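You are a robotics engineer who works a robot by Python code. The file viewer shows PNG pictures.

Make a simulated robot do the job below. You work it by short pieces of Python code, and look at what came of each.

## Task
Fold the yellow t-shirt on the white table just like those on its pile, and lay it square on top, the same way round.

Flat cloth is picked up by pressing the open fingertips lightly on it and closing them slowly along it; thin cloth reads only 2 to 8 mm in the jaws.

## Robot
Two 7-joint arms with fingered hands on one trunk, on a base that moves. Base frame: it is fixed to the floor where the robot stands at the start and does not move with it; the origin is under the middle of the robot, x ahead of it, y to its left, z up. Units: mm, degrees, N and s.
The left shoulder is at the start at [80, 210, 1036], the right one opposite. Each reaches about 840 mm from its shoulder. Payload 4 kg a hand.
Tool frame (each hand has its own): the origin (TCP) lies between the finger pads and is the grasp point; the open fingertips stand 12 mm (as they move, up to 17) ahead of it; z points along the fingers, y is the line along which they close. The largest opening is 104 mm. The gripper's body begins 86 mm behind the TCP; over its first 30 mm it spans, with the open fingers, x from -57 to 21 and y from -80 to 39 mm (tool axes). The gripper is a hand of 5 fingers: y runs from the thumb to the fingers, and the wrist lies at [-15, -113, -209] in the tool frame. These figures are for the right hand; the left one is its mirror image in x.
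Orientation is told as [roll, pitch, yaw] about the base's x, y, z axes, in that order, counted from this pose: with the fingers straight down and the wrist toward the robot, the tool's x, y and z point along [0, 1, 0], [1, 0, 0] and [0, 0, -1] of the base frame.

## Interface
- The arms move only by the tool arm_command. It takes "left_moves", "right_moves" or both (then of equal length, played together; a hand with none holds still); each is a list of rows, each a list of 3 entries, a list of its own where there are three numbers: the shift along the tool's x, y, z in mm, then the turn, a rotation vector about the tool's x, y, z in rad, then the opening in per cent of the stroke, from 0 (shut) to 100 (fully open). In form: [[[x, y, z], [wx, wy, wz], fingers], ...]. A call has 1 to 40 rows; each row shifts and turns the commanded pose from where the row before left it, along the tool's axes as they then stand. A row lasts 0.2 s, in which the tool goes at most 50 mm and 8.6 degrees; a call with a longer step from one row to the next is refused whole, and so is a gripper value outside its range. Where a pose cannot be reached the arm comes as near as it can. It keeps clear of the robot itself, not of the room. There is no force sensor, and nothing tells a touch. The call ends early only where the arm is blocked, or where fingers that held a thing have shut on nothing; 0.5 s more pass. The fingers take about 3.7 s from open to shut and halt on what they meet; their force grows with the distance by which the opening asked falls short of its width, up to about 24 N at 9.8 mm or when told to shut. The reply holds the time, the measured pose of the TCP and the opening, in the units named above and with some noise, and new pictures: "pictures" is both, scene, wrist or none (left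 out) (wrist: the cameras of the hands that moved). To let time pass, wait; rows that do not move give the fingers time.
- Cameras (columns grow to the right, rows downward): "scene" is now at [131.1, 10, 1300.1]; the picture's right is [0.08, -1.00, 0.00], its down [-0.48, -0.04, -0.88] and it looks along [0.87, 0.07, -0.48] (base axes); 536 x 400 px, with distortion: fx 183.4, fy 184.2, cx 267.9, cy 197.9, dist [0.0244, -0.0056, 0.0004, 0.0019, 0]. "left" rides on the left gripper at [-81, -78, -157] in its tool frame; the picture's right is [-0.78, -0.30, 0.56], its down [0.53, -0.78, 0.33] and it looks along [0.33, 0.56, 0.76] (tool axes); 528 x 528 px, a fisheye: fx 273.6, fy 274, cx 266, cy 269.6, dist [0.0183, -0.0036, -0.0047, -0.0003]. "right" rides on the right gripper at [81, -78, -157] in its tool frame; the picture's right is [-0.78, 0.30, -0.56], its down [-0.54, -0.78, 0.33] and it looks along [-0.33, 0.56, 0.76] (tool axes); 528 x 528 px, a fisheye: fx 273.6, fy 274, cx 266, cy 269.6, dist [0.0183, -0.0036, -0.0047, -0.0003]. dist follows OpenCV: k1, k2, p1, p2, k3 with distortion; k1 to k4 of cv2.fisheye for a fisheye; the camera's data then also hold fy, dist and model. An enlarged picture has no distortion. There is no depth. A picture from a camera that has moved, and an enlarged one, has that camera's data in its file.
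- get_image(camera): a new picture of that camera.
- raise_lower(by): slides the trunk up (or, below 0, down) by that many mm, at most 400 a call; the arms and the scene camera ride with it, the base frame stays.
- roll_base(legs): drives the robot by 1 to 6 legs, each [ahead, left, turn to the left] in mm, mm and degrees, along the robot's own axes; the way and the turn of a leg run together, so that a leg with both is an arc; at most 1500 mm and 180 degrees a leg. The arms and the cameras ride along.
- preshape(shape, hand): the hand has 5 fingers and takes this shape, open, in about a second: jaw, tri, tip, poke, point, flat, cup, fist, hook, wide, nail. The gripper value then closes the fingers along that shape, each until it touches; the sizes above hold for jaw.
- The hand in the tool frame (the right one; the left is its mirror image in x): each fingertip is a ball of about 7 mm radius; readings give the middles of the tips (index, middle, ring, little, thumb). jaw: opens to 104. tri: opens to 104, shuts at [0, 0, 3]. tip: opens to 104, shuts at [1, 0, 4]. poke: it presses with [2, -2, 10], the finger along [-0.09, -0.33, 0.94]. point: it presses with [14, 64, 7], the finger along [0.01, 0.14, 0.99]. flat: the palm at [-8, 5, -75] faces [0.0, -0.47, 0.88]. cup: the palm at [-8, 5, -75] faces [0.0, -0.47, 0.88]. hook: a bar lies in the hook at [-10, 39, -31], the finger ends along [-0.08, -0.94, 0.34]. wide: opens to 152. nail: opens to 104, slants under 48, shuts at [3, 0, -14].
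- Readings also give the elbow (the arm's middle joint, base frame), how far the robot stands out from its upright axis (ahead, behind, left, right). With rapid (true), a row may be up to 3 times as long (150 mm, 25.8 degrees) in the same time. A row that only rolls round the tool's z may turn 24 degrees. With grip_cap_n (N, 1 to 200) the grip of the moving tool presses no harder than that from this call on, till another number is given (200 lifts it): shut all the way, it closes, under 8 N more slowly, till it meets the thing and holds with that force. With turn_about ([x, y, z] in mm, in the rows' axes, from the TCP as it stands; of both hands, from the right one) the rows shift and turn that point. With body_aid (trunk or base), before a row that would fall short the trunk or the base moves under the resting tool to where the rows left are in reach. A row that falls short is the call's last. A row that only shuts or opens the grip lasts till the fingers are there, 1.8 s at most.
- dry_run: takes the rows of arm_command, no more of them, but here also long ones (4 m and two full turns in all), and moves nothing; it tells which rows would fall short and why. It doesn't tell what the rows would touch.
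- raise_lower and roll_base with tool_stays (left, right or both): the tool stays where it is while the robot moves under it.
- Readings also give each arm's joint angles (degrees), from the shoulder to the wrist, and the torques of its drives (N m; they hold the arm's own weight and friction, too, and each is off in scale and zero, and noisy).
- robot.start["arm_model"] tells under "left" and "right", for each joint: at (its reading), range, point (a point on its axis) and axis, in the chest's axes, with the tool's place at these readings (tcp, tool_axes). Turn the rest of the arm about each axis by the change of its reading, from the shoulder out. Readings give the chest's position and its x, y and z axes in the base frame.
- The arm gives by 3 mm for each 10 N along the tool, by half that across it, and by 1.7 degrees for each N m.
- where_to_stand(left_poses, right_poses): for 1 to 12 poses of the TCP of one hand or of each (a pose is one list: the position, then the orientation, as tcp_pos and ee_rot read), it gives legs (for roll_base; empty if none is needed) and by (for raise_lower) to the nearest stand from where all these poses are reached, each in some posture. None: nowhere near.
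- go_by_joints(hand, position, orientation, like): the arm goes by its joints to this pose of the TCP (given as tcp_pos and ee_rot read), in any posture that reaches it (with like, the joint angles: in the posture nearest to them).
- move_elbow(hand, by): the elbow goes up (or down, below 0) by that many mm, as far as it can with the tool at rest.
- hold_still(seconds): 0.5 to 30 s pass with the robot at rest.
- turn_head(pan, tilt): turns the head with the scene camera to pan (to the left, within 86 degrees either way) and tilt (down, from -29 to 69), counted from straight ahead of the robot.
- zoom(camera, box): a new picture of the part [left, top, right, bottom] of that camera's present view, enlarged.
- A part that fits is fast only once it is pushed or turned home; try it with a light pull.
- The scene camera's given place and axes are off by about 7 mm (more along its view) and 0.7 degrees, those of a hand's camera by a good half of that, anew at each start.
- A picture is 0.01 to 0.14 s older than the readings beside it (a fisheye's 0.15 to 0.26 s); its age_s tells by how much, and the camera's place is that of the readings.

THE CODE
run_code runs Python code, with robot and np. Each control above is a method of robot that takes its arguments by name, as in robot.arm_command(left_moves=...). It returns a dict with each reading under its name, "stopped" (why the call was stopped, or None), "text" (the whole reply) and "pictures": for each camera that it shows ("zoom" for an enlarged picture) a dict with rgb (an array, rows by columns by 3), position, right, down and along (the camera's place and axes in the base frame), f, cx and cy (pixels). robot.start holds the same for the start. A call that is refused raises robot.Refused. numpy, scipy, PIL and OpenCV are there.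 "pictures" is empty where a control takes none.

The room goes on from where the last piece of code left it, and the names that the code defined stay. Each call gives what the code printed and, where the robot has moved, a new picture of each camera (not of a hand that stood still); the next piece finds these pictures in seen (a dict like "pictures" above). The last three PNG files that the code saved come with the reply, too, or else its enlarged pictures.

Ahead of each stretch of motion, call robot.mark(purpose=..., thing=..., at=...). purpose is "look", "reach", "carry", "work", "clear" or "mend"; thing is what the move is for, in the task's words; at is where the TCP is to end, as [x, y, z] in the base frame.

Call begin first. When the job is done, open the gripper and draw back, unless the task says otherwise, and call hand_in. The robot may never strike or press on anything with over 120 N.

Request:
begin()

```text
The code runs in /workdir/runs/start0.
clock: 0.0
left_tcp_pos: [483.8, 331.9, 1098.6]
left_ee_rot: [-0.1, 0.0, 0.1]
left_grip_width: 103.7
left_shape: jaw
left_fingertips: [[-6.1, 58.5, 2.5], [11.0, 59.4, 3.4], [28.1, 59.5, 0.1], [43.0, 57.5, -18.9], [-0.2, -59.1, 1.8]]
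left_joint angles: [56.9, 99.5, -36.5, 84.0, 75.7, -110.7, 21.9]
left_joint torques: [-0.52, 11.93, 4.82, 0.55, -0.29, 0.93, -0.1]
left_elbow: [233.0, 467.0, 1070.0]
right_tcp_pos: [477.6, -82.4, 1100.8]
right_ee_rot: [-0.1, 0.1, 0.0]
right_grip_width: 103.7
right_shape: jaw
right_fingertips: [[5.8, 58.0, 1.9], [-11.1, 59.3, 4.0], [-27.4, 58.7, -0.5], [-42.7, 56.3, -18.9], [0.0, -59.4, 2.2]]
right_joint angles: [-52.2, 98.4, 33.3, 86.6, -72.3, -115.4, -25.4]
right_joint torques: [-0.41, 13.44, -3.48, -1.02, 0.21, 0.84, 0.03]
right_elbow: [255.0, 33.0, 1063.0]
trunk travel left (down, up): [-411.0, 429.0]
robot x, y, heading: [0.4, -3.3, 0.1]
stands out: [560.0, 270.0, 540.0, 300.0]
chest position: [2.6, 1.6, 1035.6]
chest axes: [[1.0, -0.0001, -0.0025], [0.0001, 1.0, -0.0015], [0.0025, 0.0015, 1.0]]
head pan, tilt: [4.7, 28.7]
at 0 s; pictures: scene, right, left
```

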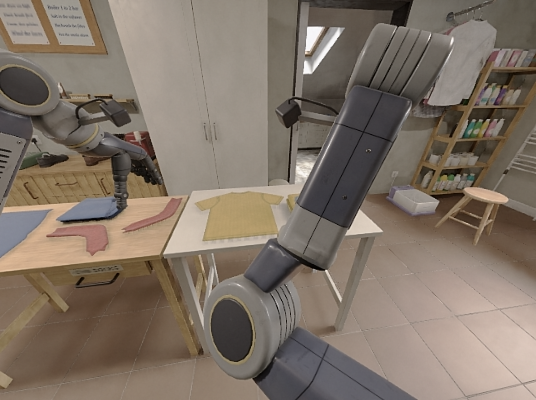

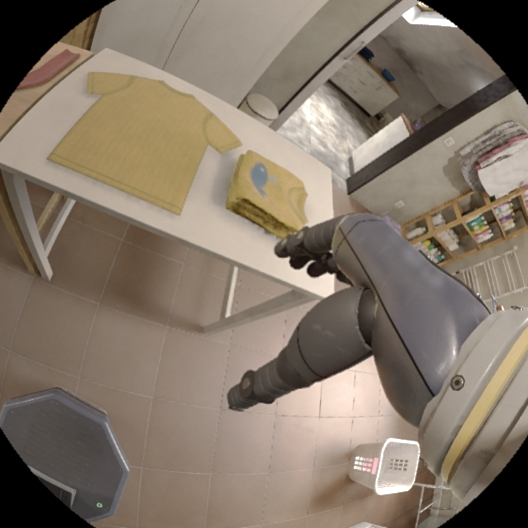

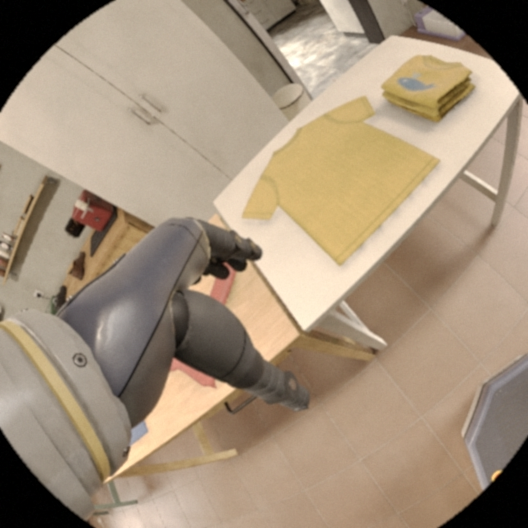

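```python
import json
s=robot.start
print(s.keys())
print(s['arm_model'])
for k,v in s['pictures'].items():
    print(k,{a:(b if a!='rgb' else b.shape) for a,b in v.items()})
z1=robot.zoom(camera='right',box=[200,130,330,260])
z2=robot.zoom(camera='left',box=[365,25,495,155])
z3=robot.zoom(camera='right',box=[30,35,260,265])
print(z1['text'])
print({a:b for a,b in z1['pictures']['zoom'].items() if a!='rgb'})
```

```text
dict_keys(['stopped', 'text', 'clock', 'left_tcp_pos', 'left_ee_rot', 'left_grip_width', 'left_shape', 'left_fingertips', 'left_joint angles', 'left_joint torques', 'left_elbow', 'right_tcp_pos', 'right_ee_rot', 'right_grip_width', 'right_shape', 'right_fingertips', 'right_joint angles', 'right_joint torques', 'right_elbow', 'trunk travel left (down, up)', 'robot x, y, heading', 'stands out', 'chest position', 'chest axes', 'head pan, tilt', 'pictures', 'arm_model'])
{'left': {'at': [56.94, 99.52, -36.54, 84.0, 75.68, -110.67, 21.86], 'range': [[-107.0, 107.0], [-66.0, 124.0], [-147.0, 147.0], [2.0, 147.0], [-164.0, 164.0], [-115.0, 115.0], [-172.0, 172.0]], 'point': [[77.2, 208.3, 70.6], [77.4, 208.4, 0.6], [125.8, 282.8, 15.7], [230.2, 465.0, 35.2], [266.3, 414.2, 110.9], [363.9, 343.1, 275.3], [406.2, 343.2, 219.6]], 'axis': [[-0.0025, -0.0015, 1.0], [0.8381, -0.5455, 0.0013], [-0.5376, -0.8263, -0.1681], [0.7286, -0.3549, -0.5859], [-0.4783, 0.3487, -0.806], [-0.2948, -0.9283, -0.2266], [-0.6052, -0.0022, 0.7961]], 'slides': [False, False, False, False, False, False, False], 'tcp': [478.2, 328.6, 66.5], 'tool_axes': [[-0.0017, 1.0, 0.0014], [1.0, 0.0017, 0.0042], [0.0042, 0.0014, -1.0]]}, 'right': {'at': [-52.17, 98.38, 33.3, 86.63, -72.33, -115.39, -25.38], 'range': [[-107.0, 107.0], [-66.0, 124.0], [-147.0, 147.0], [2.0, 147.0], [-164.0, 164.0], [-115.0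, 115.0], [-172.0, 172.0]], 'point': [[77.2, -211.7, 70.0], [77.4, -211.6, 0.0], [132.0, -141.3, 13.3], [252.2, 31.4, 28.0], [278.1, -21.9, 106.1], [358.1, -100.9, 276.3], [400.3, -100.9, 220.5]], 'axis': [[0.0025, 0.0015, -1.0], [0.7898, -0.6134, 0.0011], [0.6064, 0.7812, 0.1485], [0.7106, -0.4486, -0.5421], [0.3919, -0.3875, 0.8344], [-0.3411, -0.9035, -0.2594], [0.6039, 0.0009, -0.7971]], 'slides': [False, False, False, False, False, False, False], 'tcp': [472.1, -85.7, 67.4], 'tool_axes': [[-0.0005, 1.0, 0.0007], [1.0, 0.0005, 0.0026], [0.0026, 0.0007, -1.0]]}}
scene {'position': array([ 131.1,   10. , 1300.1]), 'right': array([ 0.082 , -0.9966,  0.0013]), 'down': array([-0.4807, -0.0407, -0.8759]), 'along': array([ 0.8731,  0.0712, -0.4824]), 'f': 183.4, 'cx': 267.9, 'cy': 197.9, 'fy': 184.2, 'dist': array([ 0.0244, -0.0056,  0.0004,  0.0019,  0.    ]), 'model': 'radial', 'age_s': 0.038, 'rgb': (400, 536, 3)}
right {'position': array([ 4.0090e+02, -8.0000e-01,  1.2581e+03]), 'right': array([ 0.2972, -0.7745,  0.5586]), 'down': array([-0.7778, -0.5357, -0.3288]), 'along': array([ 0.5539, -0.3366, -0.7615]), 'f': 273.6, 'cx': 266.0, 'cy': 269.6, 'fy': 274.0, 'dist': array([ 0.0183, -0.0036, -0.0047, -0.0003]), 'model': 'fisheye', 'age_s': 0.241, 'rgb': (528, 528, 3)}
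left {'position': array([ 405.7,  250.1, 1255.8]), 'right': array([-0.2959, -0.7776, -0.5547]), 'down': array([-0.7775,  0.5335, -0.333 ]), 'along': array([ 0.5549,  0.3328, -0.7625]), 'f': 273.6, 'cx': 266.0, 'cy': 269.6, 'fy': 274.0, 'dist': array([ 0.0183, -0.0036, -0.0047, -0.0003]), 'model': 'fisheye', 'age_s': 0.219, 'rgb': (528, 528, 3)}
3.62 times; it has an f, cx and cy of its own
{'position': array([ 4.0090e+02, -8.0000e-01,  1.2581e+03]), 'right': array([ 0.2972, -0.7745,  0.5586]), 'down': array([-0.7778, -0.5357, -0.3288]), 'along': array([ 0.5539, -0.3366, -0.7615]), 'f': 991.8, 'cx': 268.0, 'cy': 562.8, 'age_s': 0.241}
at 0 s; pictures: 002_zoom.png, 003_zoom.png, 004_zoom.png
```

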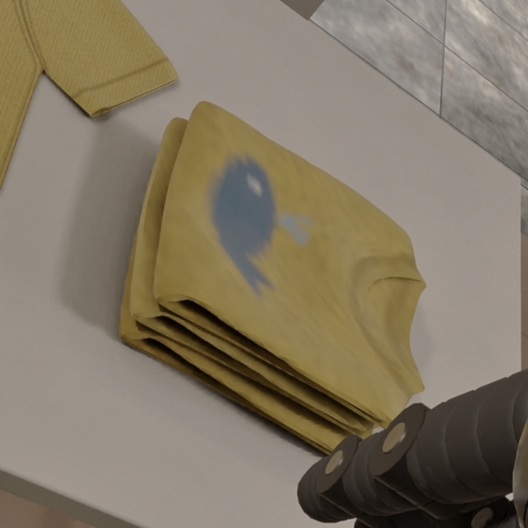

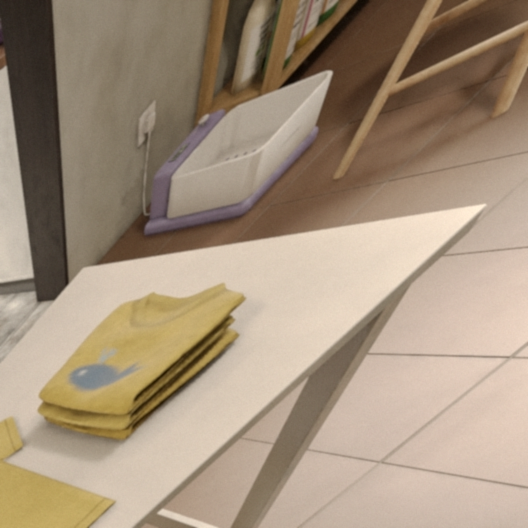

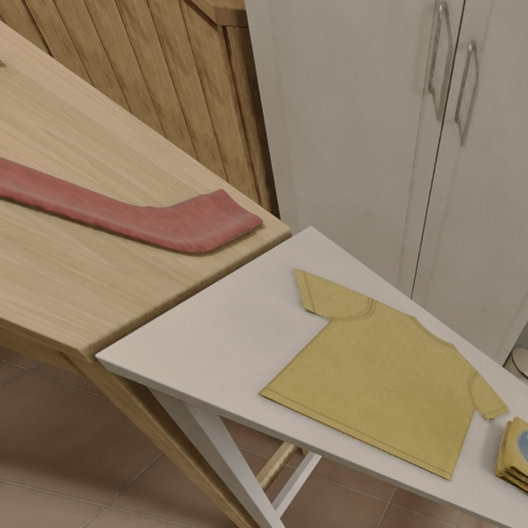

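```python
import cv2
from PIL import Image
def ray(p,u,v):
    u=np.atleast_1d(np.array(u,float));v=np.atleast_1d(np.array(v,float))
    K=np.array([[p['f'],0,p['cx']],[0,p.get('fy',p['f']),p['cy']],[0,0,1]])
    pts=np.stack([u,v],-1).reshape(-1,1,2)
    m=p.get('model')
    if m=='fisheye': n=cv2.fisheye.undistortPoints(pts,K,np.array(p['dist'],float))
    elif m=='radial': n=cv2.undistortPoints(pts,K,np.array(p['dist'],float))
    else: n=cv2.undistortPoints(pts,K,None)
    n=n.reshape(-1,2)
    d=n[:,:1]*p['right']+n[:,1:]*p['down']+p['along']
    return d/np.linalg.norm(d,axis=1,keepdims=True)
def proj(p,P):
    P=np.array(P,float).reshape(-1,3)-p['position']
    x=P@p['right'];y=P@p['down'];z=P@p['along']
    m=p.get('model')
    if m=='fisheye':
        r=np.hypot(x,y)+1e-9;t=np.arctan2(r,z);k=p['dist']
        td=t*(1+k[0]*t**2+k[1]*t**4+k[2]*t**6+k[3]*t**8)
        a=x/r*td;b=y/r*td
    else:
        z=np.where(z<1e-3,1e-3,z)
        a=x/z;b=y/z
        if m=='radial':
            k=p['dist'];r2=a*a+b*b;s_=1+k[0]*r2+k[1]*r2**2+k[4]*r2**3
            a,b=a*s_+2*k[2]*a*b+k[3]*(r2+2*a*a), b*s_+k[2]*(r2+2*b*b)+2*k[3]*a*b
    return np.stack([p['f']*a+p['cx'],p.get('fy',p['f'])*b+p['cy']],-1)
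def onz(p,u,v,z):
    d=ray(p,u,v);t=(z-p['position'][2])/d[:,2]
    return (p['position']+d*t[:,None]).squeeze()
def tri(obs):
    A=np.zeros((3,3));b=np.zeros(3);L=[]
    for p,u,v in obs:
        d=ray(p,u,v)[0];M=np.eye(3)-np.outer(d,d);A+=M;b+=M@p['position'];L.append((M,p['position']))
    X=np.linalg.solve(A,b)
    return X.round(1),[round(float(np.linalg.norm(M@(X-o))),1) for M,o in L]
def ortho(p,z,x0,x1,y0,y1,sc=1.0,grid=50,name=None):
    H=int((x1-x0)*sc);W=int((y1-y0)*sc)
    X=x1-(np.arange(H)+.5)/sc;Y=y1-(np.arange(W)+.5)/sc
    XX,YY=np.meshgrid(X,Y,indexing='ij')
    uv=proj(p,np.stack([XX,YY,np.full_like(XX,z)],-1)).reshape(H,W,2).astype(np.float32)
    im=cv2.remap(np.ascontiguousarray(p['rgb']),uv[...,0],uv[...,1],cv2.INTER_CUBIC)
    if grid:
        ov=im.copy()
        for x in range(int(np.ceil(x0/grid))*grid,int(x1)+1,grid):
            r=int((x1-x)*sc);cv2.line(ov,(0,r),(W,r),(0,0,255),1);cv2.putText(im,str(x),(2,r-2),0,0.4,(255,0,0),1);cv2.putText(ov,str(x),(2,r-2),0,0.4,(255,0,0),1)
        for y in range(int(np.ceil(y0/grid))*grid,int(y1)+1,grid):
            c=int((y1-y)*sc);cv2.line(ov,(c,0),(c,H),(0,0,255),1);cv2.putText(im,str(y),(c+2,12),0,0.4,(255,0,0),1);cv2.putText(ov,str(y),(c+2,12),0,0.4,(255,0,0),1)
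        im=cv2.addWeighted(im,0.75,ov,0.25,0)
    if name: Image.fromarray(im).save(name)
    return im
P0=s['pictures']
L,R,S=P0['left'],P0['right'],P0['scene']
print('hem L',tri([(L,341,264),(R,48,158),(S,203,240)]))
print('hem R',tri([(L,440,161),(R,180,214)]))
print('table near left',tri([(L,304,331),(R,0,165),(S,163,254)]))
print('table far left',tri([(L,214,203),(R,106,48),(S,192,191)]))
print('table near right',tri([(R,333,296),(S,382,232)]))
print('sleeve L',tri([(L,243,217),(R,88,72)]))
print('sleeve R',tri([(L,367,96),(R,242,144)]))
```

```text
hem L (array([642.8, 298.2, 821.5]), [4.2, 3.1, 2.6])
hem R (array([717.4,  15.9, 804.6]), [4.3, 4.3])
table near left (array([588.2, 423.7, 781.8]), [10.5, 18.9, 16.1])
table far left (array([1038.8,  522.3,  817.9]), [7.6, 4.4, 5.2])
table near right (array([ 806.5, -431.4,  779.4]), [2.7, 2.7])
sleeve L (array([903.7, 449.9, 818.3]), [3.9, 3.9])
sleeve R (array([ 1.0077e+03, -3.0000e-01,  8.1670e+02]), [5.0, 5.0])
at 0 s; pictures: none, as the robot has not moved
```

```python
a=ortho(R,815,500,1250,-550,600,0.9,100,'o1.png')
b=ortho(L,815,500,1250,-550,600,0.9,100,'o2.png')
z4=robot.zoom(camera='scene',box=[160,150,310,262])
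c=ortho(z4['pictures']['zoom'],815,500,1250,-550,600,0.9,100,'o3.png')
```

```text
at 0 s; pictures: o1.png, o2.png, o3.png
```

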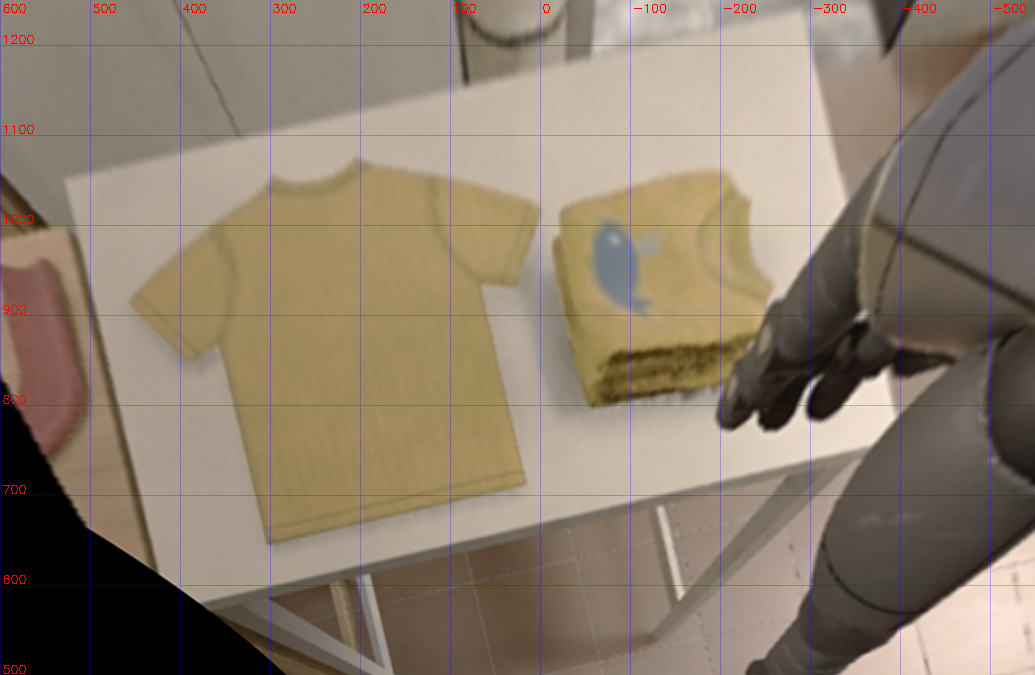

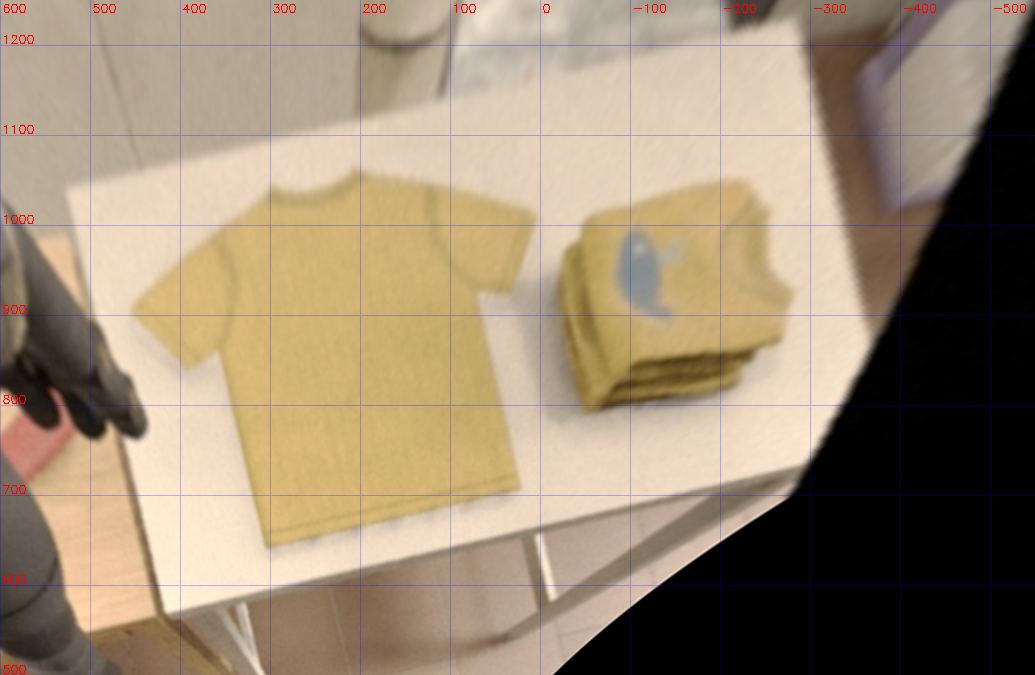

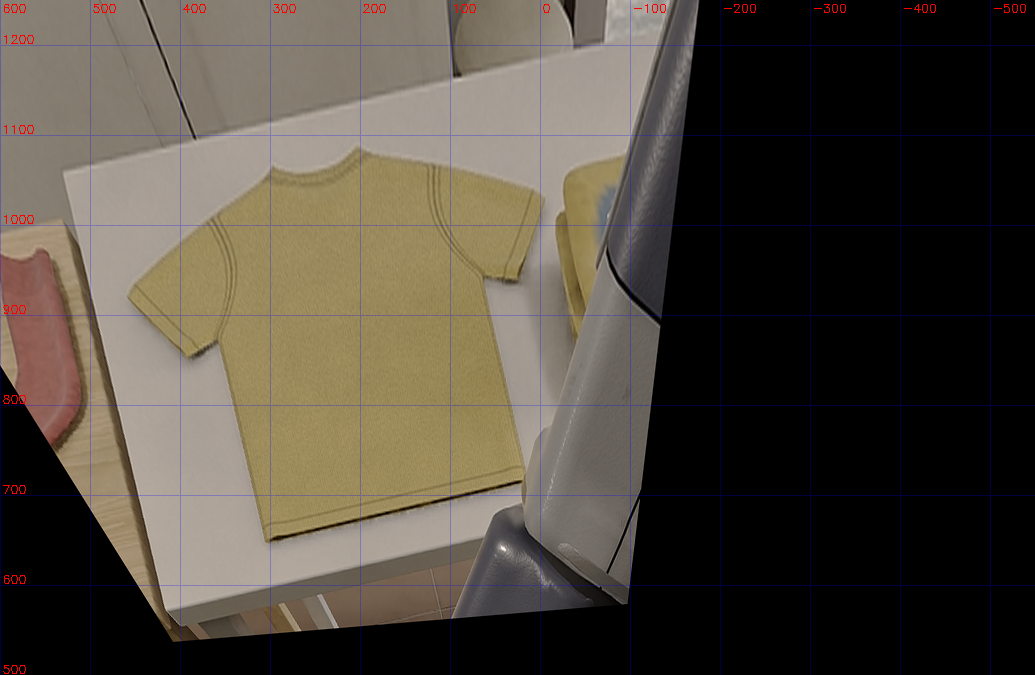

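```python
z1=robot.zoom(camera='right',box=[222,150,310,238])
z2=robot.zoom(camera='left',box=[380,45,476,141])
z3=robot.zoom(camera='scene',box=[0,0,110,82])
```

```text
at 0 s; pictures: 006_zoom.png, 007_zoom.png, 008_zoom.png
```

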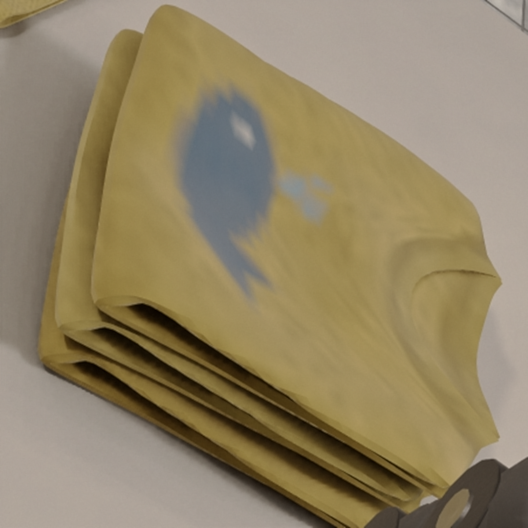

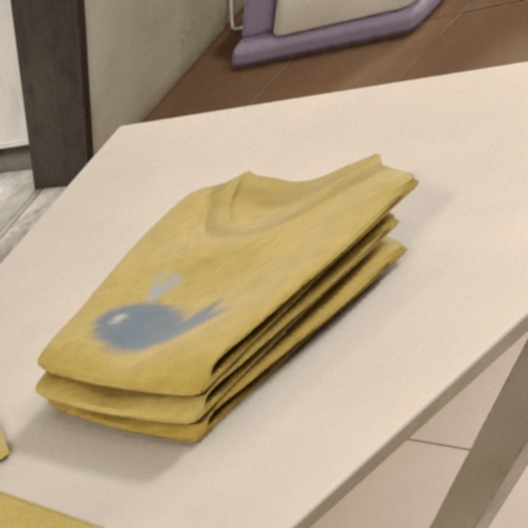

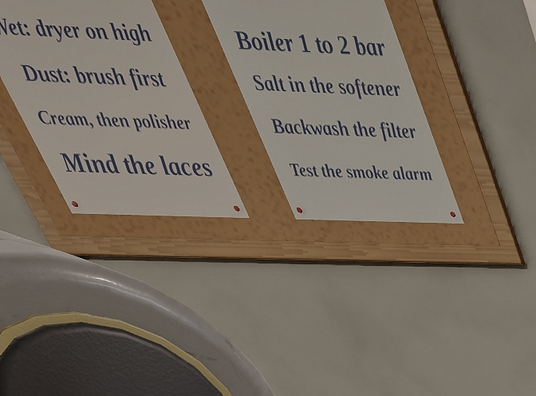

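```python
ZR=z1['pictures']['zoom'];ZL=z2['pictures']['zoom']
for n,a,b in [('fold near',(97,303),(205,392)),('fold far',(160,7),(40,362)),('neck far',(501,281),(249,172)),('neck near',(498,440),(379,154)),('eye',(242,129),(119,318)),('tail',(252,300),(224,309)),('bottom near',(43,362),(198,441)),('mid near',(60,330),(200,421)),('mid far',(126,30),(37,388))]:
    print(n,tri([(ZR,*a),(ZL,*b)]))
a=ortho(ZR,862,740,1040,-280,20,2.5,50,'o1.png')
b=ortho(ZL,862,740,1040,-280,20,2.5,50,'o2.png')
```

```text
fold near (array([798.3, -59.9, 850.1]), [4.1, 4.1])
fold far (array([947.2, -21.7, 857.6]), [3.9, 3.9])
neck far (array([ 964.3, -214. ,  854.2]), [3.9, 3.9])
neck near (array([ 877.8, -237.8,  854.8]), [3.0, 3.0])
eye (array([916.3, -74.3, 861.9]), [3.5, 3.5])
tail (array([ 850.1, -111.6,  854.5]), [2.3, 2.3])
bottom near (array([800.9, -59.8, 804.6]), [3.3, 3.3])
mid near (array([795.9, -56. , 829.4]), [3.9, 3.9])
mid far (array([949.1, -16.3, 836.1]), [4.2, 4.2])
at 0 s; pictures: o1.png, o2.png
```

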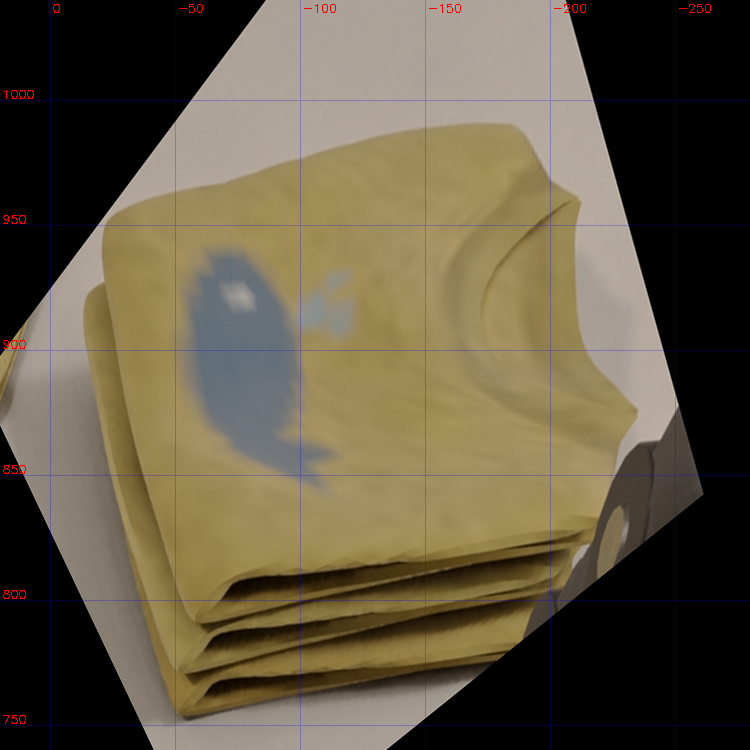

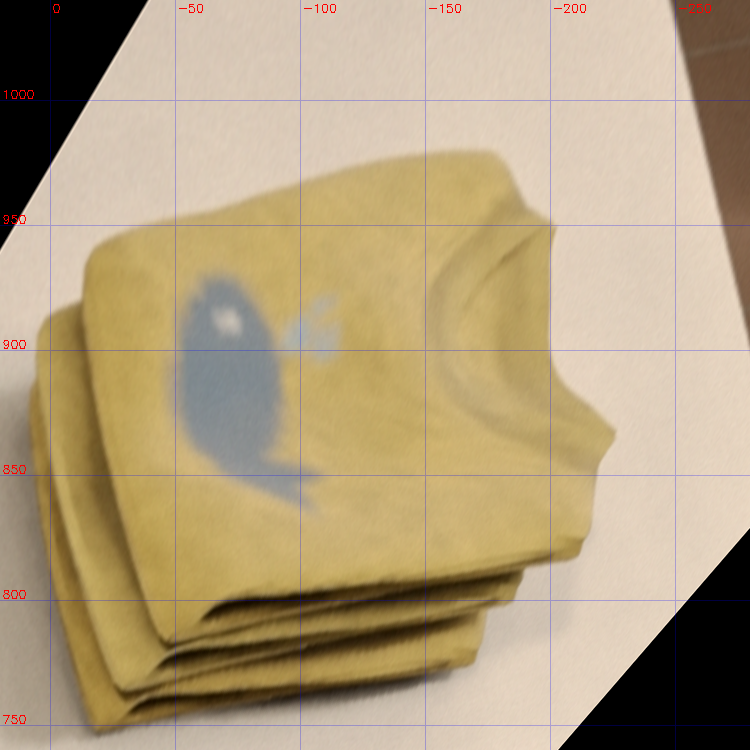

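```python
from scipy.spatial.transform import Rotation as Rot
from scipy.optimize import least_squares
AM=s['arm_model']
R0=np.array([[0,1,0],[1,0,0],[0,0,-1.]]).T
def rpy2R(rpy): return Rot.from_euler('xyz',rpy,degrees=True).as_matrix()@R0
def R2rpy(Rm): return Rot.from_matrix(Rm@R0.T).as_euler('xyz',degrees=True)
def fk(h,q,full=False):
    m=AM[h];Rr=np.eye(3);t=np.zeros(3);pts=[]
    for i in range(7):
        p=np.array(m['point'][i]);a=np.array(m['axis'][i]);a=a/np.linalg.norm(a)
        pts.append(Rr@p+t)
        Ri=Rot.from_rotvec(a*np.radians(q[i]-m['at'][i])).as_matrix()
        t=t+Rr@(p-Ri@p);Rr=Rr@Ri
    tcp=Rr@np.array(m['tcp'])+t;Rt=Rr@np.array(m['tool_axes']).T
    return (tcp,Rt,np.array(pts)) if full else (tcp,Rt)
for h in ['left','right']:
    t,Rt,pts=fk(h,np.zeros(7),True);print(h,t.round(),Rt.round(2));print(pts.round())
    m=AM[h];print(np.linalg.norm(np.array(m['point'][3])-m['point'][1]),np.linalg.norm(np.array(m['point'][5])-m['point'][3]))
# base outline and table legs
for u,v in [(0,405),(60,388),(107,413),(131,470),(112,515)]:
    print('base',[onz(R,u,v,z).round() for z in (200,300)])
print('legs', onz(R,47,277,0).round(),onz(R,205,331,0).round(),onz(L,383,347,0).round(),onz(L,496,226,0).round())
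za=robot.zoom(camera='scene',box=[130,215,400,400])
zb=robot.zoom(camera='right',box=[0,170,350,520])
```

```text
left [  44.  195. -835.] [[ 0.   0.8 -0.6]
 [ 1.   0.   0. ]
 [ 0.  -0.6 -0.8]]
[[  77.  208.   71.]
 [  77.  208.    1.]
 [  78.  209.  -89.]
 [  58.  209. -299.]
 [  78.  209. -395.]
 [  79.  209. -599.]
 [  79.  209. -669.]]
300.646902528531 300.6381712291372
right [  44. -195. -835.] [[ 0.   0.8 -0.6]
 [ 1.   0.   0. ]
 [ 0.  -0.6 -0.8]]
[[  77. -212.   70.]
 [  77. -212.   -0.]
 [  78. -212.  -90.]
 [  58. -211. -300.]
 [  78. -211. -396.]
 [  79. -211. -600.]
 [  79. -211. -670.]]
300.64603772542887 300.61768078408164
base [array([ 77., 269., 200.]), array([107., 244., 300.])]
base [array([265.,  93., 200.]), array([277.,  84., 300.])]
base [array([269., -96., 200.]), array([281., -87., 300.])]
base [array([ 100., -254.,  200.]), array([ 129., -230.,  300.])]
base [array([-118., -246.,  200.]), array([ -69., -223.,  300.])]
legs [612. 405.   0.] [ 799. -368.    0.] [603. 400.   0.] [ 779. -368.    0.]
at 0 s; pictures: 009_zoom.png, 010_zoom.png
```

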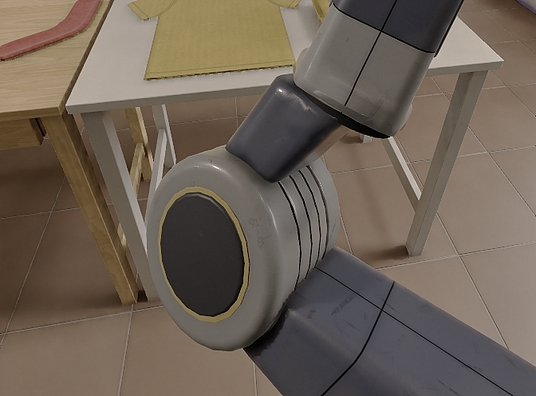

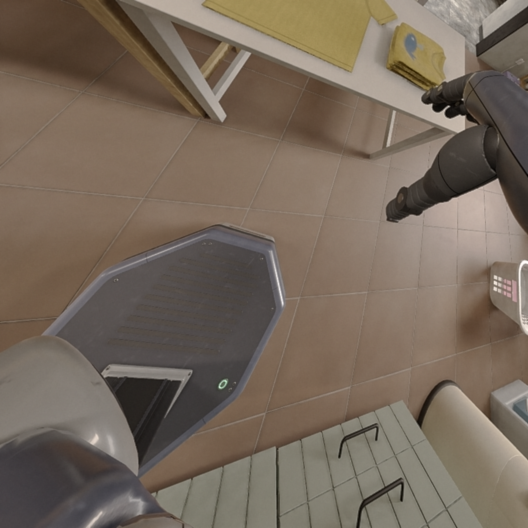

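```python
def ik(h,p,Rm,q0,w=0.02,qref=None):
    rng=np.array(AM[h]['range']);q0=np.clip(np.array(q0,float),rng[:,0]+1,rng[:,1]-1)
    if qref is None:qref=q0
    def f(q):
        t,Rt=fk(h,q)
        return np.r_[t-p,Rot.from_matrix(Rt@Rm.T).as_rotvec()*300,w*(q-qref)]
    r=least_squares(f,q0,bounds=(rng[:,0],rng[:,1]),max_nfev=60)
    return r.x,np.linalg.norm(r.fun[:3]),np.degrees(np.linalg.norm(r.fun[3:6])/300)
qn=np.array([30,50,-30,90,40,-60,10.])
for h in ['left','right']:
    print(h,fk(h,qn,True)[0].round(),fk(h,qn,True)[2][3].round())
def test(h,uv,rpy,D,ch,z=820,v0=-20):
    p=np.array([uv[0]+D,uv[1]-v0,z-ch]);q,e,a=ik(h,p,rpy2R(rpy),qn)
    el=fk(h,q,True)[2][3]
    print(h,uv,rpy,'q',q.round(),'err',round(e,1),round(a,1),'elbow',(el+[0,0,ch]).round())
for D,ch in [(350,1136),(350,1186)]:
    print(D,ch)
    test('left',(285,200),(0,0,0),D,ch);test('left',(285,200),(0,0,-60),D,ch);test('left',(285,-40),(0,0,-45),D,ch);test('left',(285,-40),(40,0,0),D,ch)
    test('right',(20,125),(0,0,45),D,ch);test('right',(20,125),(0,0,90),D,ch);test('right',(20,30),(45,0,90),D,ch)
    test('left',(345,55),(0,0,-30),D,ch);test('right',(345,-55),(0,0,30),D,ch)
    test('left',(20,55),(0,0,-30),D,ch);test('right',(133,-240),(0,0,90),D,ch,880)
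```

```text
left [661. 175. -93.] [ 262.  327. -205.]
right [ 661. -178.  -93.] [ 262. -329. -206.]
350 1136
left (285, 200) (0, 0, 0) q [ 28.  46. -42.  73.  21. -72.  15.] err 0.0 0.0 elbow [254. 316. 918.]
left (285, 200) (0, 0, -60) q [ 25.  59. -33.  45.  60. -81. -62.] err 0.0 0.0 elbow [297. 323. 967.]
left (285, -40) (0, 0, -45) q [  3.  57. -43.  53.  45. -64. -15.] err 0.0 0.0 elbow [321. 233. 963.]
left (285, -40) (40, 0, 0) q [-30.  71. -61.  19.   4. -82.  41.] err 0.0 0.0 elbow [ 329.   85. 1028.]
right (20, 125) (0, 0, 45) q [ -7.  37. -60.  98.  16. -82.  29.] err 0.0 0.0 elbow [ 252. -209.  891.]
right (20, 125) (0, 0, 90) q [ -0.  45. -59.  87.  55. -75. -24.] err 0.0 0.0 elbow [ 282. -227.  916.]
right (20, 30) (45, 0, 90) q [  -1.   44.  -36.   57.   80. -104.  -34.] err 0.0 0.0 elbow [ 276. -220.  911.]
left (345, 55) (0, 0, -30) q [  7.  61. -40.  44.  42. -60. -12.] err 0.0 0.0 elbow [329. 253. 978.]
right (345, -55) (0, 0, 30) q [  2.  62. -40.  41.  40. -59.  -8.] err 0.0 0.0 elbow [ 336. -233.  984.]
left (20, 55) (0, 0, -30) q [ 21.   0. -39. 126.   8. -90. -10.] err 0.0 0.0 elbow [ 59. 215. 837.]
right (133, -240) (0, 0, 90) q [  41.   52.  -41.   78.   74. -108.  -69.] err 0.0 0.0 elbow [ 241. -368.  938.]
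350 1186
left (285, 200) (0, 0, 0) q [ 27.  42. -42.  69.  19. -65.  14.] err 0.0 0.0 elbow [240. 307. 954.]
left (285, 200) (0, 0, -60) q [ 24.  56. -32.  40.  60. -76. -68.] err 0.0 0.0 elbow [ 292.  314. 1004.]
left (285, -40) (0, 0, -45) q [  1.  54. -43.  48.  45. -57. -18.] err 0.0 0.0 elbow [311. 228. 998.]
left (285, -40) (40, 0, 0) q [-37.  70. -63.   2.   7. -71.  45.] err 0.3 0.0 elbow [ 310.   53. 1077.]
right (20, 125) (0, 0, 45) q [ -5.  30. -62.  94.  11. -74.  27.] err 0.0 0.0 elbow [ 222. -216.  922.]
right (20, 125) (0, 0, 90) q [  1.  40. -61.  83.  52. -70. -29.] err 0.0 0.0 elbow [ 261. -230.  949.]
right (20, 30) (45, 0, 90) q [  -3.   42.  -35.   50.   77. -100.  -42.] err 0.0 0.0 elbow [ 268. -214.  954.]
left (345, 55) (0, 0, -30) q [  6.  58. -39.  38.  42. -54. -16.] err 0.0 0.0 elbow [ 321.  246. 1015.]
right (345, -55) (0, 0, 30) q [  0.  60. -40.  35.  40. -52. -11.] err 0.0 0.0 elbow [ 329. -225. 1022.]
left (20, 55) (0, 0, -30) q [ 17.  -8. -31. 120.   6. -78. -16.] err 0.0 0.0 elbow [ 18. 202. 892.]
right (133, -240) (0, 0, 90) q [  41.   46.  -42.   76.   69. -105.  -75.] err 0.0 0.0 elbow [ 224. -357.  967.]
at 0 s; pictures: none, as the robot has not moved
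```

```python
def show(r,keys=('clock','stopped','left_tcp_pos','left_ee_rot','left_grip_width','right_tcp_pos','right_ee_rot','right_grip_width')):
    print({k:r.get(k) for k in keys})
th=np.radians(13);uh=np.array([np.cos(th),np.sin(th)]);vh=np.array([-np.sin(th),np.cos(th)])
C=np.array([686,160])-340*uh-20*vh
d=C-np.array([0.4,-3.3]);a=np.radians(6.55)
leg=np.array([[np.cos(a),np.sin(a)],[-np.sin(a),np.cos(a)]])@d
print(C,leg)
robot.mark(purpose='reach',thing='yellow t-shirt',at=[800,380,1190])
r=robot.raise_lower(by=100);show(r)
r=robot.roll_base(legs=[[float(leg[0]),float(leg[1]),12.9]]);print(r['text'])
r=robot.turn_head(pan=0,tilt=56);cur=r
```

```text
[359.21319906  64.02924023] [364.15137531  25.95985878]
{'clock': 1.8, 'stopped': None, 'left_tcp_pos': [484.3, 332.3, 1197.8], 'left_ee_rot': [-0.2, 0.1, 0.1], 'left_grip_width': 103.7, 'right_tcp_pos': [477.8, -82.0, 1199.7], 'right_ee_rot': [-0.2, 0.2, 0.1], 'right_grip_width': 103.7}
clock: 4.6
left_tcp_pos: [756.2, 495.1, 1200.1]
left_ee_rot: [-0.1, 0.0, 12.8]
left_grip_width: 103.7
left_shape: jaw
left_fingertips: [[-6.1, 58.5, 2.5], [11.0, 59.4, 3.4], [28.1, 59.5, 0.1], [43.0, 57.5, -18.9], [-0.2, -59.1, 1.8]]
left_joint angles: [57.1, 99.5, -36.5, 84.3, 75.8, -110.7, 22.0]
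left_joint torques: [-0.61, 11.1, 4.56, 0.01, -0.38, 1.04, -0.12]
left_elbow: [483.0, 573.0, 1170.0]
right_tcp_pos: [841.2, 89.8, 1202.0]
right_ee_rot: [-0.1, 0.1, 12.7]
right_grip_width: 103.7
right_shape: jaw
right_fingertips: [[5.8, 58.0, 1.9], [-11.1, 59.3, 4.0], [-27.4, 58.7, -0.5], [-42.7, 56.3, -18.9], [0.0, -59.4, 2.2]]
right_joint angles: [-52.2, 98.2, 33.1, 86.9, -72.3, -115.6, -25.4]
right_joint torques: [0.17, 12.65, -2.97, -1.59, 0.36, 0.9, 0.08]
right_elbow: [601.0, 154.0, 1163.0]
trunk travel left (down, up): [-512.0, 328.0]
robot x, y, heading: [360.7, 65.7, 12.8]
stands out: [560.0, 270.0, 540.0, 300.0]
chest position: [360.5, 67.4, 1136.5]
chest axes: [[0.9755, 0.2199, -0.001], [-0.2199, 0.9755, -0.0011], [0.0007, 0.0013, 1.0]]
head pan, tilt: [4.7, 28.7]
at 6 s; pictures: scene, right, left
```

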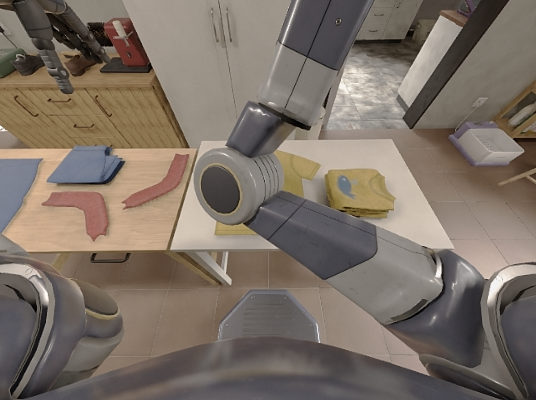

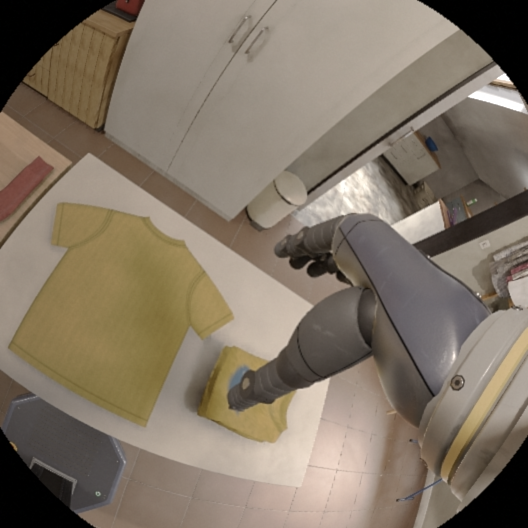

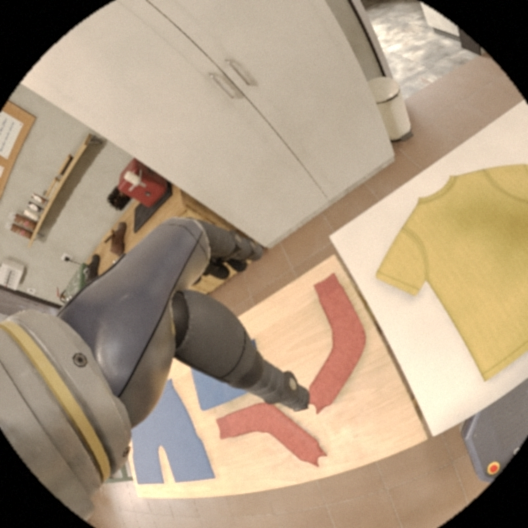

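```python
TH=np.radians(12.9);O=np.array([686.,160.,0])
RT=Rot.from_euler('z',TH).as_matrix()   # table -> base
def T2B(p): return RT@np.array(p,float)+O
def B2T(p): return RT.T@(np.array(p,float)-O)
def camT(p):
    q=dict(p);q['position']=B2T(p['position'])
    for k in('right','down','along'):q[k]=RT.T@p[k]
    return q
P1=dict(seen)
Z={}
Z['R1a']=robot.zoom(camera='right',box=[0,180,260,440])['pictures']['zoom']
Z['R1b']=robot.zoom(camera='right',box=[185,330,305,450])['pictures']['zoom']
Z['L1a']=robot.zoom(camera='left',box=[310,150,528,400])['pictures']['zoom']
Z['S1a']=robot.zoom(camera='scene',box=[310,150,410,225])['pictures']['zoom']
a=ortho(camT(P1['right']),810,-100,480,-560,320,1.2,50,'o1.png')
b=ortho(camT(P1['left']),810,-100,480,-560,320,1.2,50,'o2.png')
c=ortho(camT(Z['S1a']),858,0,280,-470,-190,3,50,'o3.png')
```

```text
at 6 s; pictures: o1.png, o2.png, o3.png
```

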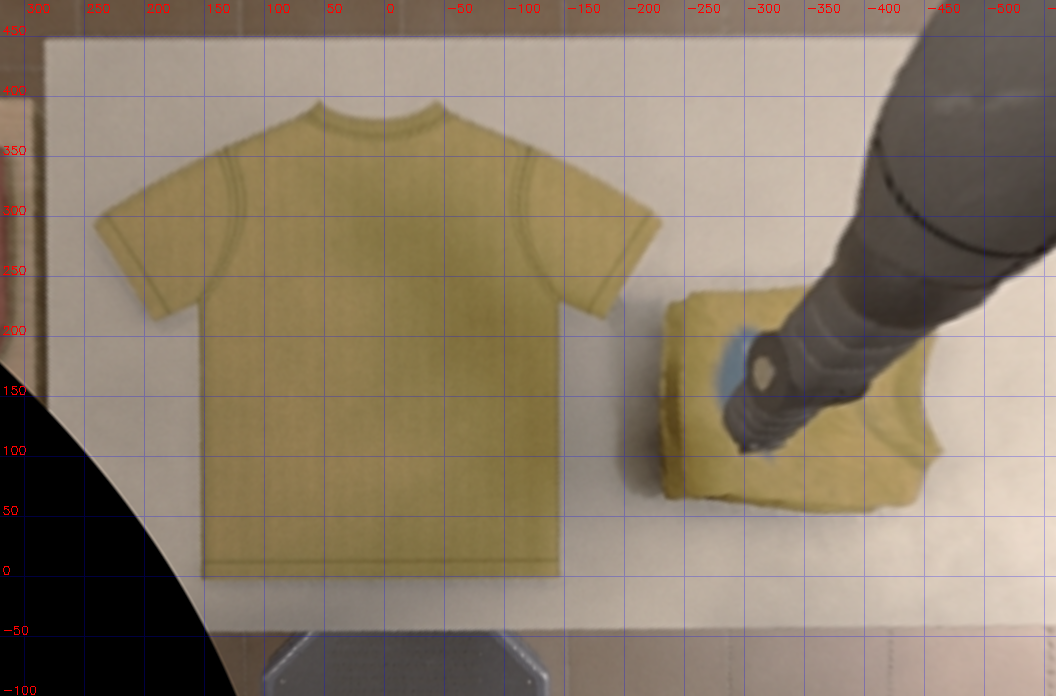

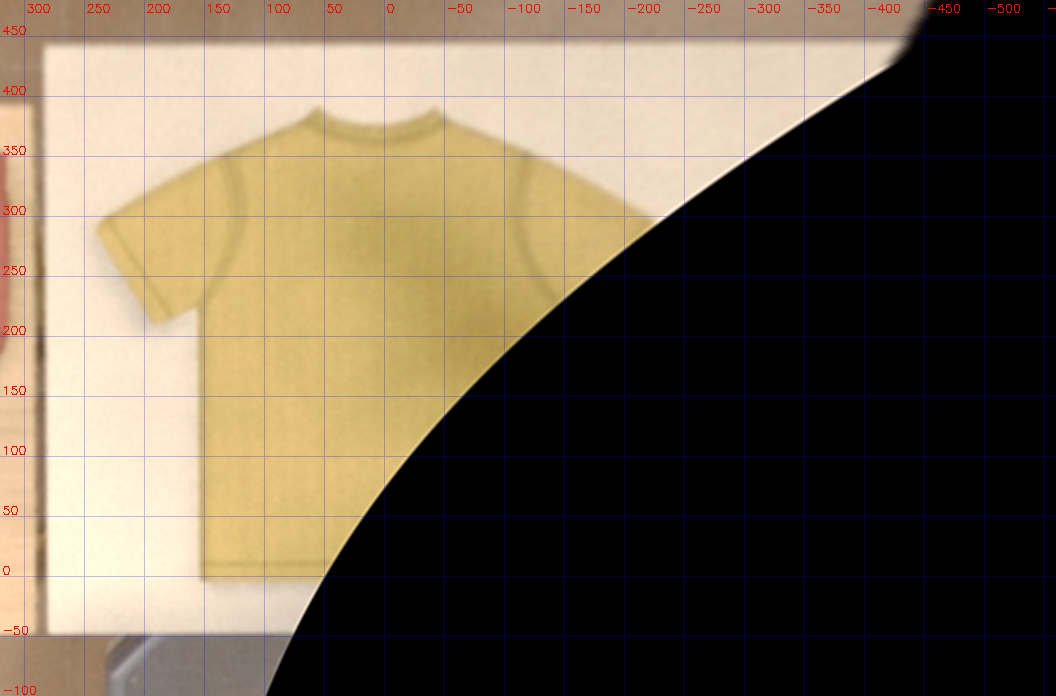

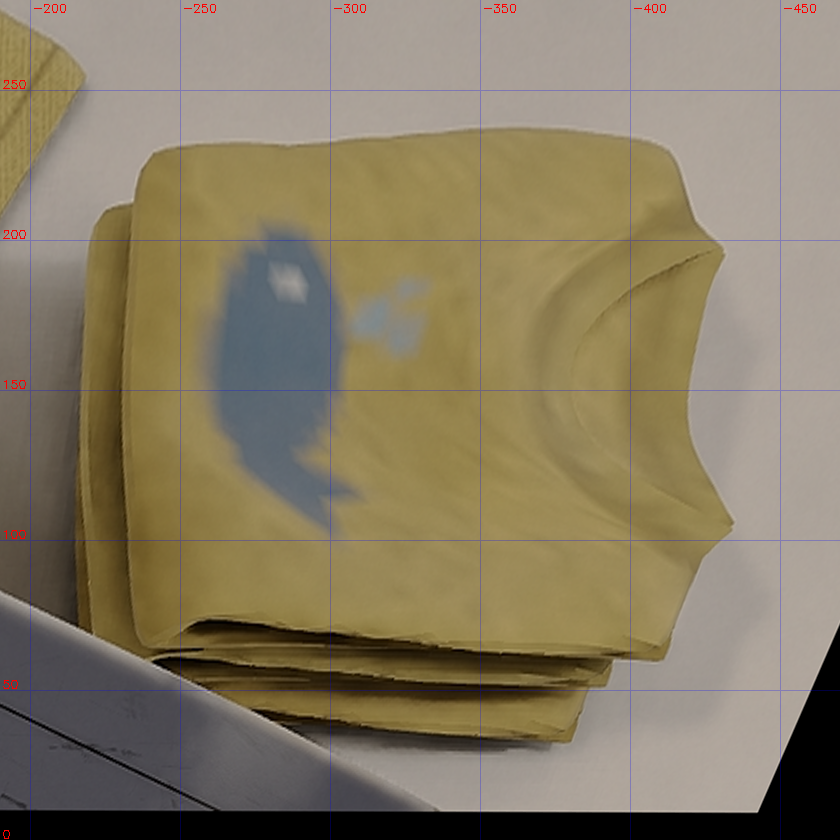

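```python
def yel(im):
    f=im.astype(np.float32)+1
    y=(f[...,0]+f[...,1]-2*f[...,2])/(f.sum(-1))
    return y
def mask_of(p,z=810):
    im=ortho(camT(p),z,-30,420,-215,270,1.5,0)
    y=yel(im);valid=(im.sum(-1)>30)
    lo=np.median(y[valid&(y<np.percentile(y[valid],30))]);hi=np.percentile(y[valid],70)
    m=np.clip((y-lo)/(hi-lo),0,1);m=np.clip((m-0.25)/0.5,0,1)
    return cv2.GaussianBlur(m.astype(np.float32),(0,0),3),cv2.erode(valid.astype(np.uint8),np.ones((15,15),np.uint8))
views={'R1':(P1['right'],'right'),'L1':(P1['left'],'left'),'R0':(R,'right'),'L0':(L,'left'),'S0':(z4['pictures']['zoom'],'scene')}
ref,_=mask_of(P1['right'])
pts=np.array([[0,150],[0,-145],[290,238],[290,-200],[390,55],[390,-45],[215,190],[215,-180]],float)
def t2px(P): return np.stack([(270-P[:,1])*1.5-.5,(420-P[:,0])*1.5-.5],-1)
def px2t(p): return np.stack([420-(p[:,1]+.5)/1.5,270-(p[:,0]+.5)/1.5],-1)
OBS=[]
for k,(p,c) in views.items():
    m,val=mask_of(p)
    W=np.eye(3,dtype=np.float32)
    if k!='R1':
        cc,W=cv2.findTransformECC(ref,m,W,cv2.MOTION_HOMOGRAPHY,(3,300,1e-7),val,5)
    q=cv2.perspectiveTransform(t2px(pts).reshape(-1,1,2),W.astype(float)).reshape(-1,2)
    T=px2t(q);print(k,(T-pts).round(1).tolist())
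    for i,t in enumerate(T):
        if k=='L1' and i in(1,3,7):continue
        X=T2B([t[0],t[1],810]);d=X-p['position'];d/=np.linalg.norm(d)
        Rc=np.stack([p['right'],p['down'],p['along']],1)
        OBS.append((c,i,p['position'].copy(),Rc,Rc.T@d))
ci={'right':0,'left':1,'scene':2}
def res(x):
    out=[];z=x[18];PP=x[19:].reshape(-1,2)
    for c,i,o,Rc,dc in OBS:
        e=x[ci[c]*6:ci[c]*6+6]
        o2=o+Rc@e[:3];d=Rc@Rot.from_rotvec(np.radians(e[3:])).apply(dc)
        X=T2B([PP[i,0],PP[i,1],z]);w=X-o2;w/=np.linalg.norm(w)
        out+=list(np.cross(w,d)/0.002)
    for c,k in ci.items():
        sg=(4,0.4) if c=='scene' else (2.3,0.23)
        out+=list(x[k*6:k*6+3]/sg[0])+list(x[k*6+3:k*6+6]/sg[1])
    return np.array(out)
sol=least_squares(res,np.r_[np.zeros(18),810,pts.ravel()])
print(sol.x[:18].reshape(3,6).round(2),sol.x[18],sol.x[19:].reshape(-1,2).round(1),np.sqrt(np.mean(sol.fun**2)))
print('sd z',np.sqrt(np.linalg.inv(sol.jac.T@sol.jac)[18,18]))
```

```text
R1 [[0.0, 0.0], [0.0, 0.0], [0.0, 0.0], [0.0, 0.0], [0.0, 0.0], [0.0, 0.0], [0.0, 0.0], [0.0, 0.0]]
L1 [[-1.3, 1.2], [-2.9, 3.5], [-4.0, -1.0], [-4.3, 3.2], [-5.1, 1.3], [-5.0, 2.2], [-3.2, -0.0], [-3.9, 3.3]]
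R0 [[-2.3, -0.4], [-2.7, -1.9], [0.1, -1.2], [-0.6, -0.8], [-0.3, -1.1], [-0.4, -0.8], [-0.3, -0.9], [-0.8, -1.1]]
L0 [[-6.3, 0.2], [-6.9, 2.7], [-9.2, -3.8], [-8.9, 3.7], [-11.1, -0.7], [-10.9, 1.3], [-7.9, -2.2], [-8.0, 3.3]]
S0 [[1.1, -0.5], [-0.0, -4.0], [8.9, 0.1], [10.3, -9.1], [13.8, -3.1], [14.4, -5.6], [6.5, -0.4], [7.0, -7.4]]
[[-0.58  1.03  0.57 -0.18  0.03 -0.13]
 [-0.85 -0.06 -2.11  0.03  0.   -0.09]
 [ 0.06  0.93  4.6  -0.47 -0.14 -0.11]] 805.2864785270913 [[  -2.8  149.7]
 [  -3.  -147.6]
 [ 288.6  236.6]
 [ 289.5 -202.8]
 [ 389.1   53.4]
 [ 389.3  -46.9]
 [ 213.5  189. ]
 [ 214.1 -182.7]] 0.28818291096679244
sd z 1.9609670186532868
at 6 s; pictures: none, as the robot has not moved
```

```python
CAL={c:sol.x[k*6:k*6+6].copy() for c,k in ci.items()}
def cal(p,c):
    e=CAL[c];Rc=np.stack([p['right'],p['down'],p['along']],1);q=dict(p)
    q['position']=p['position']+Rc@e[:3];R2=Rc@Rot.from_rotvec(np.radians(e[3:])).as_matrix()
    q['right'],q['down'],q['along']=R2[:,0],R2[:,1],R2[:,2]
    return camT(q)
def ori(yaw,tilt=0,roll=0):
    # table frame; tilt>0: fingers point toward tool +y (thumb side low); roll>0: fingers point toward tool +x
    return Rot.from_euler('z',yaw,degrees=True).as_matrix()@R0@Rot.from_euler('x',-tilt,degrees=True).as_matrix()@Rot.from_euler('y',roll,degrees=True).as_matrix()
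def meas(r,h): return B2T(r[h+'_tcp_pos']),RT.T@rpy2R(r[h+'_ee_rot'])
def toB(p,Rm): return T2B(p).round(1).tolist(),R2rpy(RT@Rm).round(2).tolist()
def ikT(h,p,Rm,q0=qn,r=None,**k):
    r=r or cur
    Ac=np.array(r['chest axes']).T
    Ac=Rot.from_euler('z',r['robot x, y, heading'][2],degrees=True).as_matrix()
    pc=Ac.T@(T2B(p)-np.array(r['chest position']))
    q,e,a=ik(h,pc,Ac.T@RT@Rm,q0,**k)
    pts=fk(h,q,True)[2];tt=lambda x:B2T(Ac@x+np.array(r['chest position'])).round()
    return q.round(),round(e,1),round(a,1),tt(pts[3]),tt(pts[5])
print(B2T(cur['chest position']))
for h,p,Rm in [('right',(15,130,920),ori(125)),('right',(15,130,815),ori(125)),('right',(15,130,815),ori(135)),('right',(20,90,850),ori(95,15)),('right',(20,50,825),ori(65,30)),
               ('left',(273,196,815),ori(-65)),('left',(279,86,900),ori(-80)),('left',(279,-10,825),ori(-90)),('left',(279,-70,825),ori(-90)),('left',(279,-10,825),ori(-90,-20)),('left',(279,-10,825),ori(-100,-20,20)),('left',(279,-70,825),ori(-100,-20,20))]:
    print(h,p,ikT(h,p,Rm))
print(ori(-90,0,20)[:,2],ori(90,30)[:,2])
```

```text
[-335.97990919  -17.02206284 1136.5       ]
right (15, 130, 920) (array([-11.,  60., -46.,  77.,  77., -97., -51.]), np.float64(0.0), np.float64(0.0), array([  -7., -193.,  976.]), array([  92.,   46., 1129.]))
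right (15, 130, 815) (array([-10.,  49., -51.,  73.,  71., -88., -61.]), np.float64(0.0), np.float64(0.0), array([ -40., -208.,  932.]), array([  92.,   46., 1024.]))
right (15, 130, 815) (array([-13.,  52., -49.,  67.,  73., -93., -71.]), np.float64(0.0), np.float64(0.0), array([ -34., -192.,  940.]), array([ 106.,   60., 1024.]))
right (20, 90, 850) (array([ 15.,  34., -57.,  98.,  65., -75., -41.]), np.float64(0.0), np.float64(0.0), array([-110., -284.,  882.]), array([  49.,  -72., 1023.]))
right (20, 50, 825) (array([ 13.,  -8., -33., 114.,  46., -61., -53.]), np.float64(0.0), np.float64(0.0), array([-320., -225.,  842.]), array([ -52., -140.,  949.]))
left (273, 196, 815) (array([ 28.,  55., -35.,  52.,  62., -84., -64.]), np.float64(0.0), np.float64(0.0), array([-53., 311., 953.]), array([ 239.,  305., 1024.]))
left (279, 86, 900) (array([ 14.,  66., -33.,  48.,  66., -92., -63.]), np.float64(0.0), np.float64(0.0), array([   0.,  265., 1003.]), array([ 274.,  200., 1109.]))
left (279, -10, 825) (array([ -1.,  66., -30.,  30.,  63., -83., -75.]), np.float64(0.0), np.float64(0.0), array([   9.,  195., 1000.]), array([ 294.,  103., 1034.]))
left (279, -70, 825) (array([-10.,  70., -27.,  22.,  61., -78., -74.]), np.float64(0.0), np.float64(0.0), array([  15.,  153., 1017.]), array([ 294.,   43., 1034.]))
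left (279, -10, 825) (array([-10.,  73., -36.,  22.,  50., -85., -68.]), np.float64(0.0), np.float64(0.0), array([  23.,  152., 1037.]), array([ 294.,   25., 1060.]))
left (279, -10, 825) (array([  3.,  62., -51.,  54.,  54., -77., -74.]), np.float64(0.0), np.float64(0.0), array([  1., 221., 987.]), array([ 229.,   37., 1053.]))
left (279, -70, 825) (array([ -7.,  65., -49.,  45.,  52., -74., -71.]), np.float64(0.0), np.float64(0.0), array([   9.,  175., 1000.]), array([ 229.,  -23., 1053.]))
[ 3.42020143e-01  7.59437276e-17 -9.39692621e-01] [ 1.11022302e-16  5.00000000e-01 -8.66025404e-01]
at 6 s; pictures: none, as the robot has not moved
```

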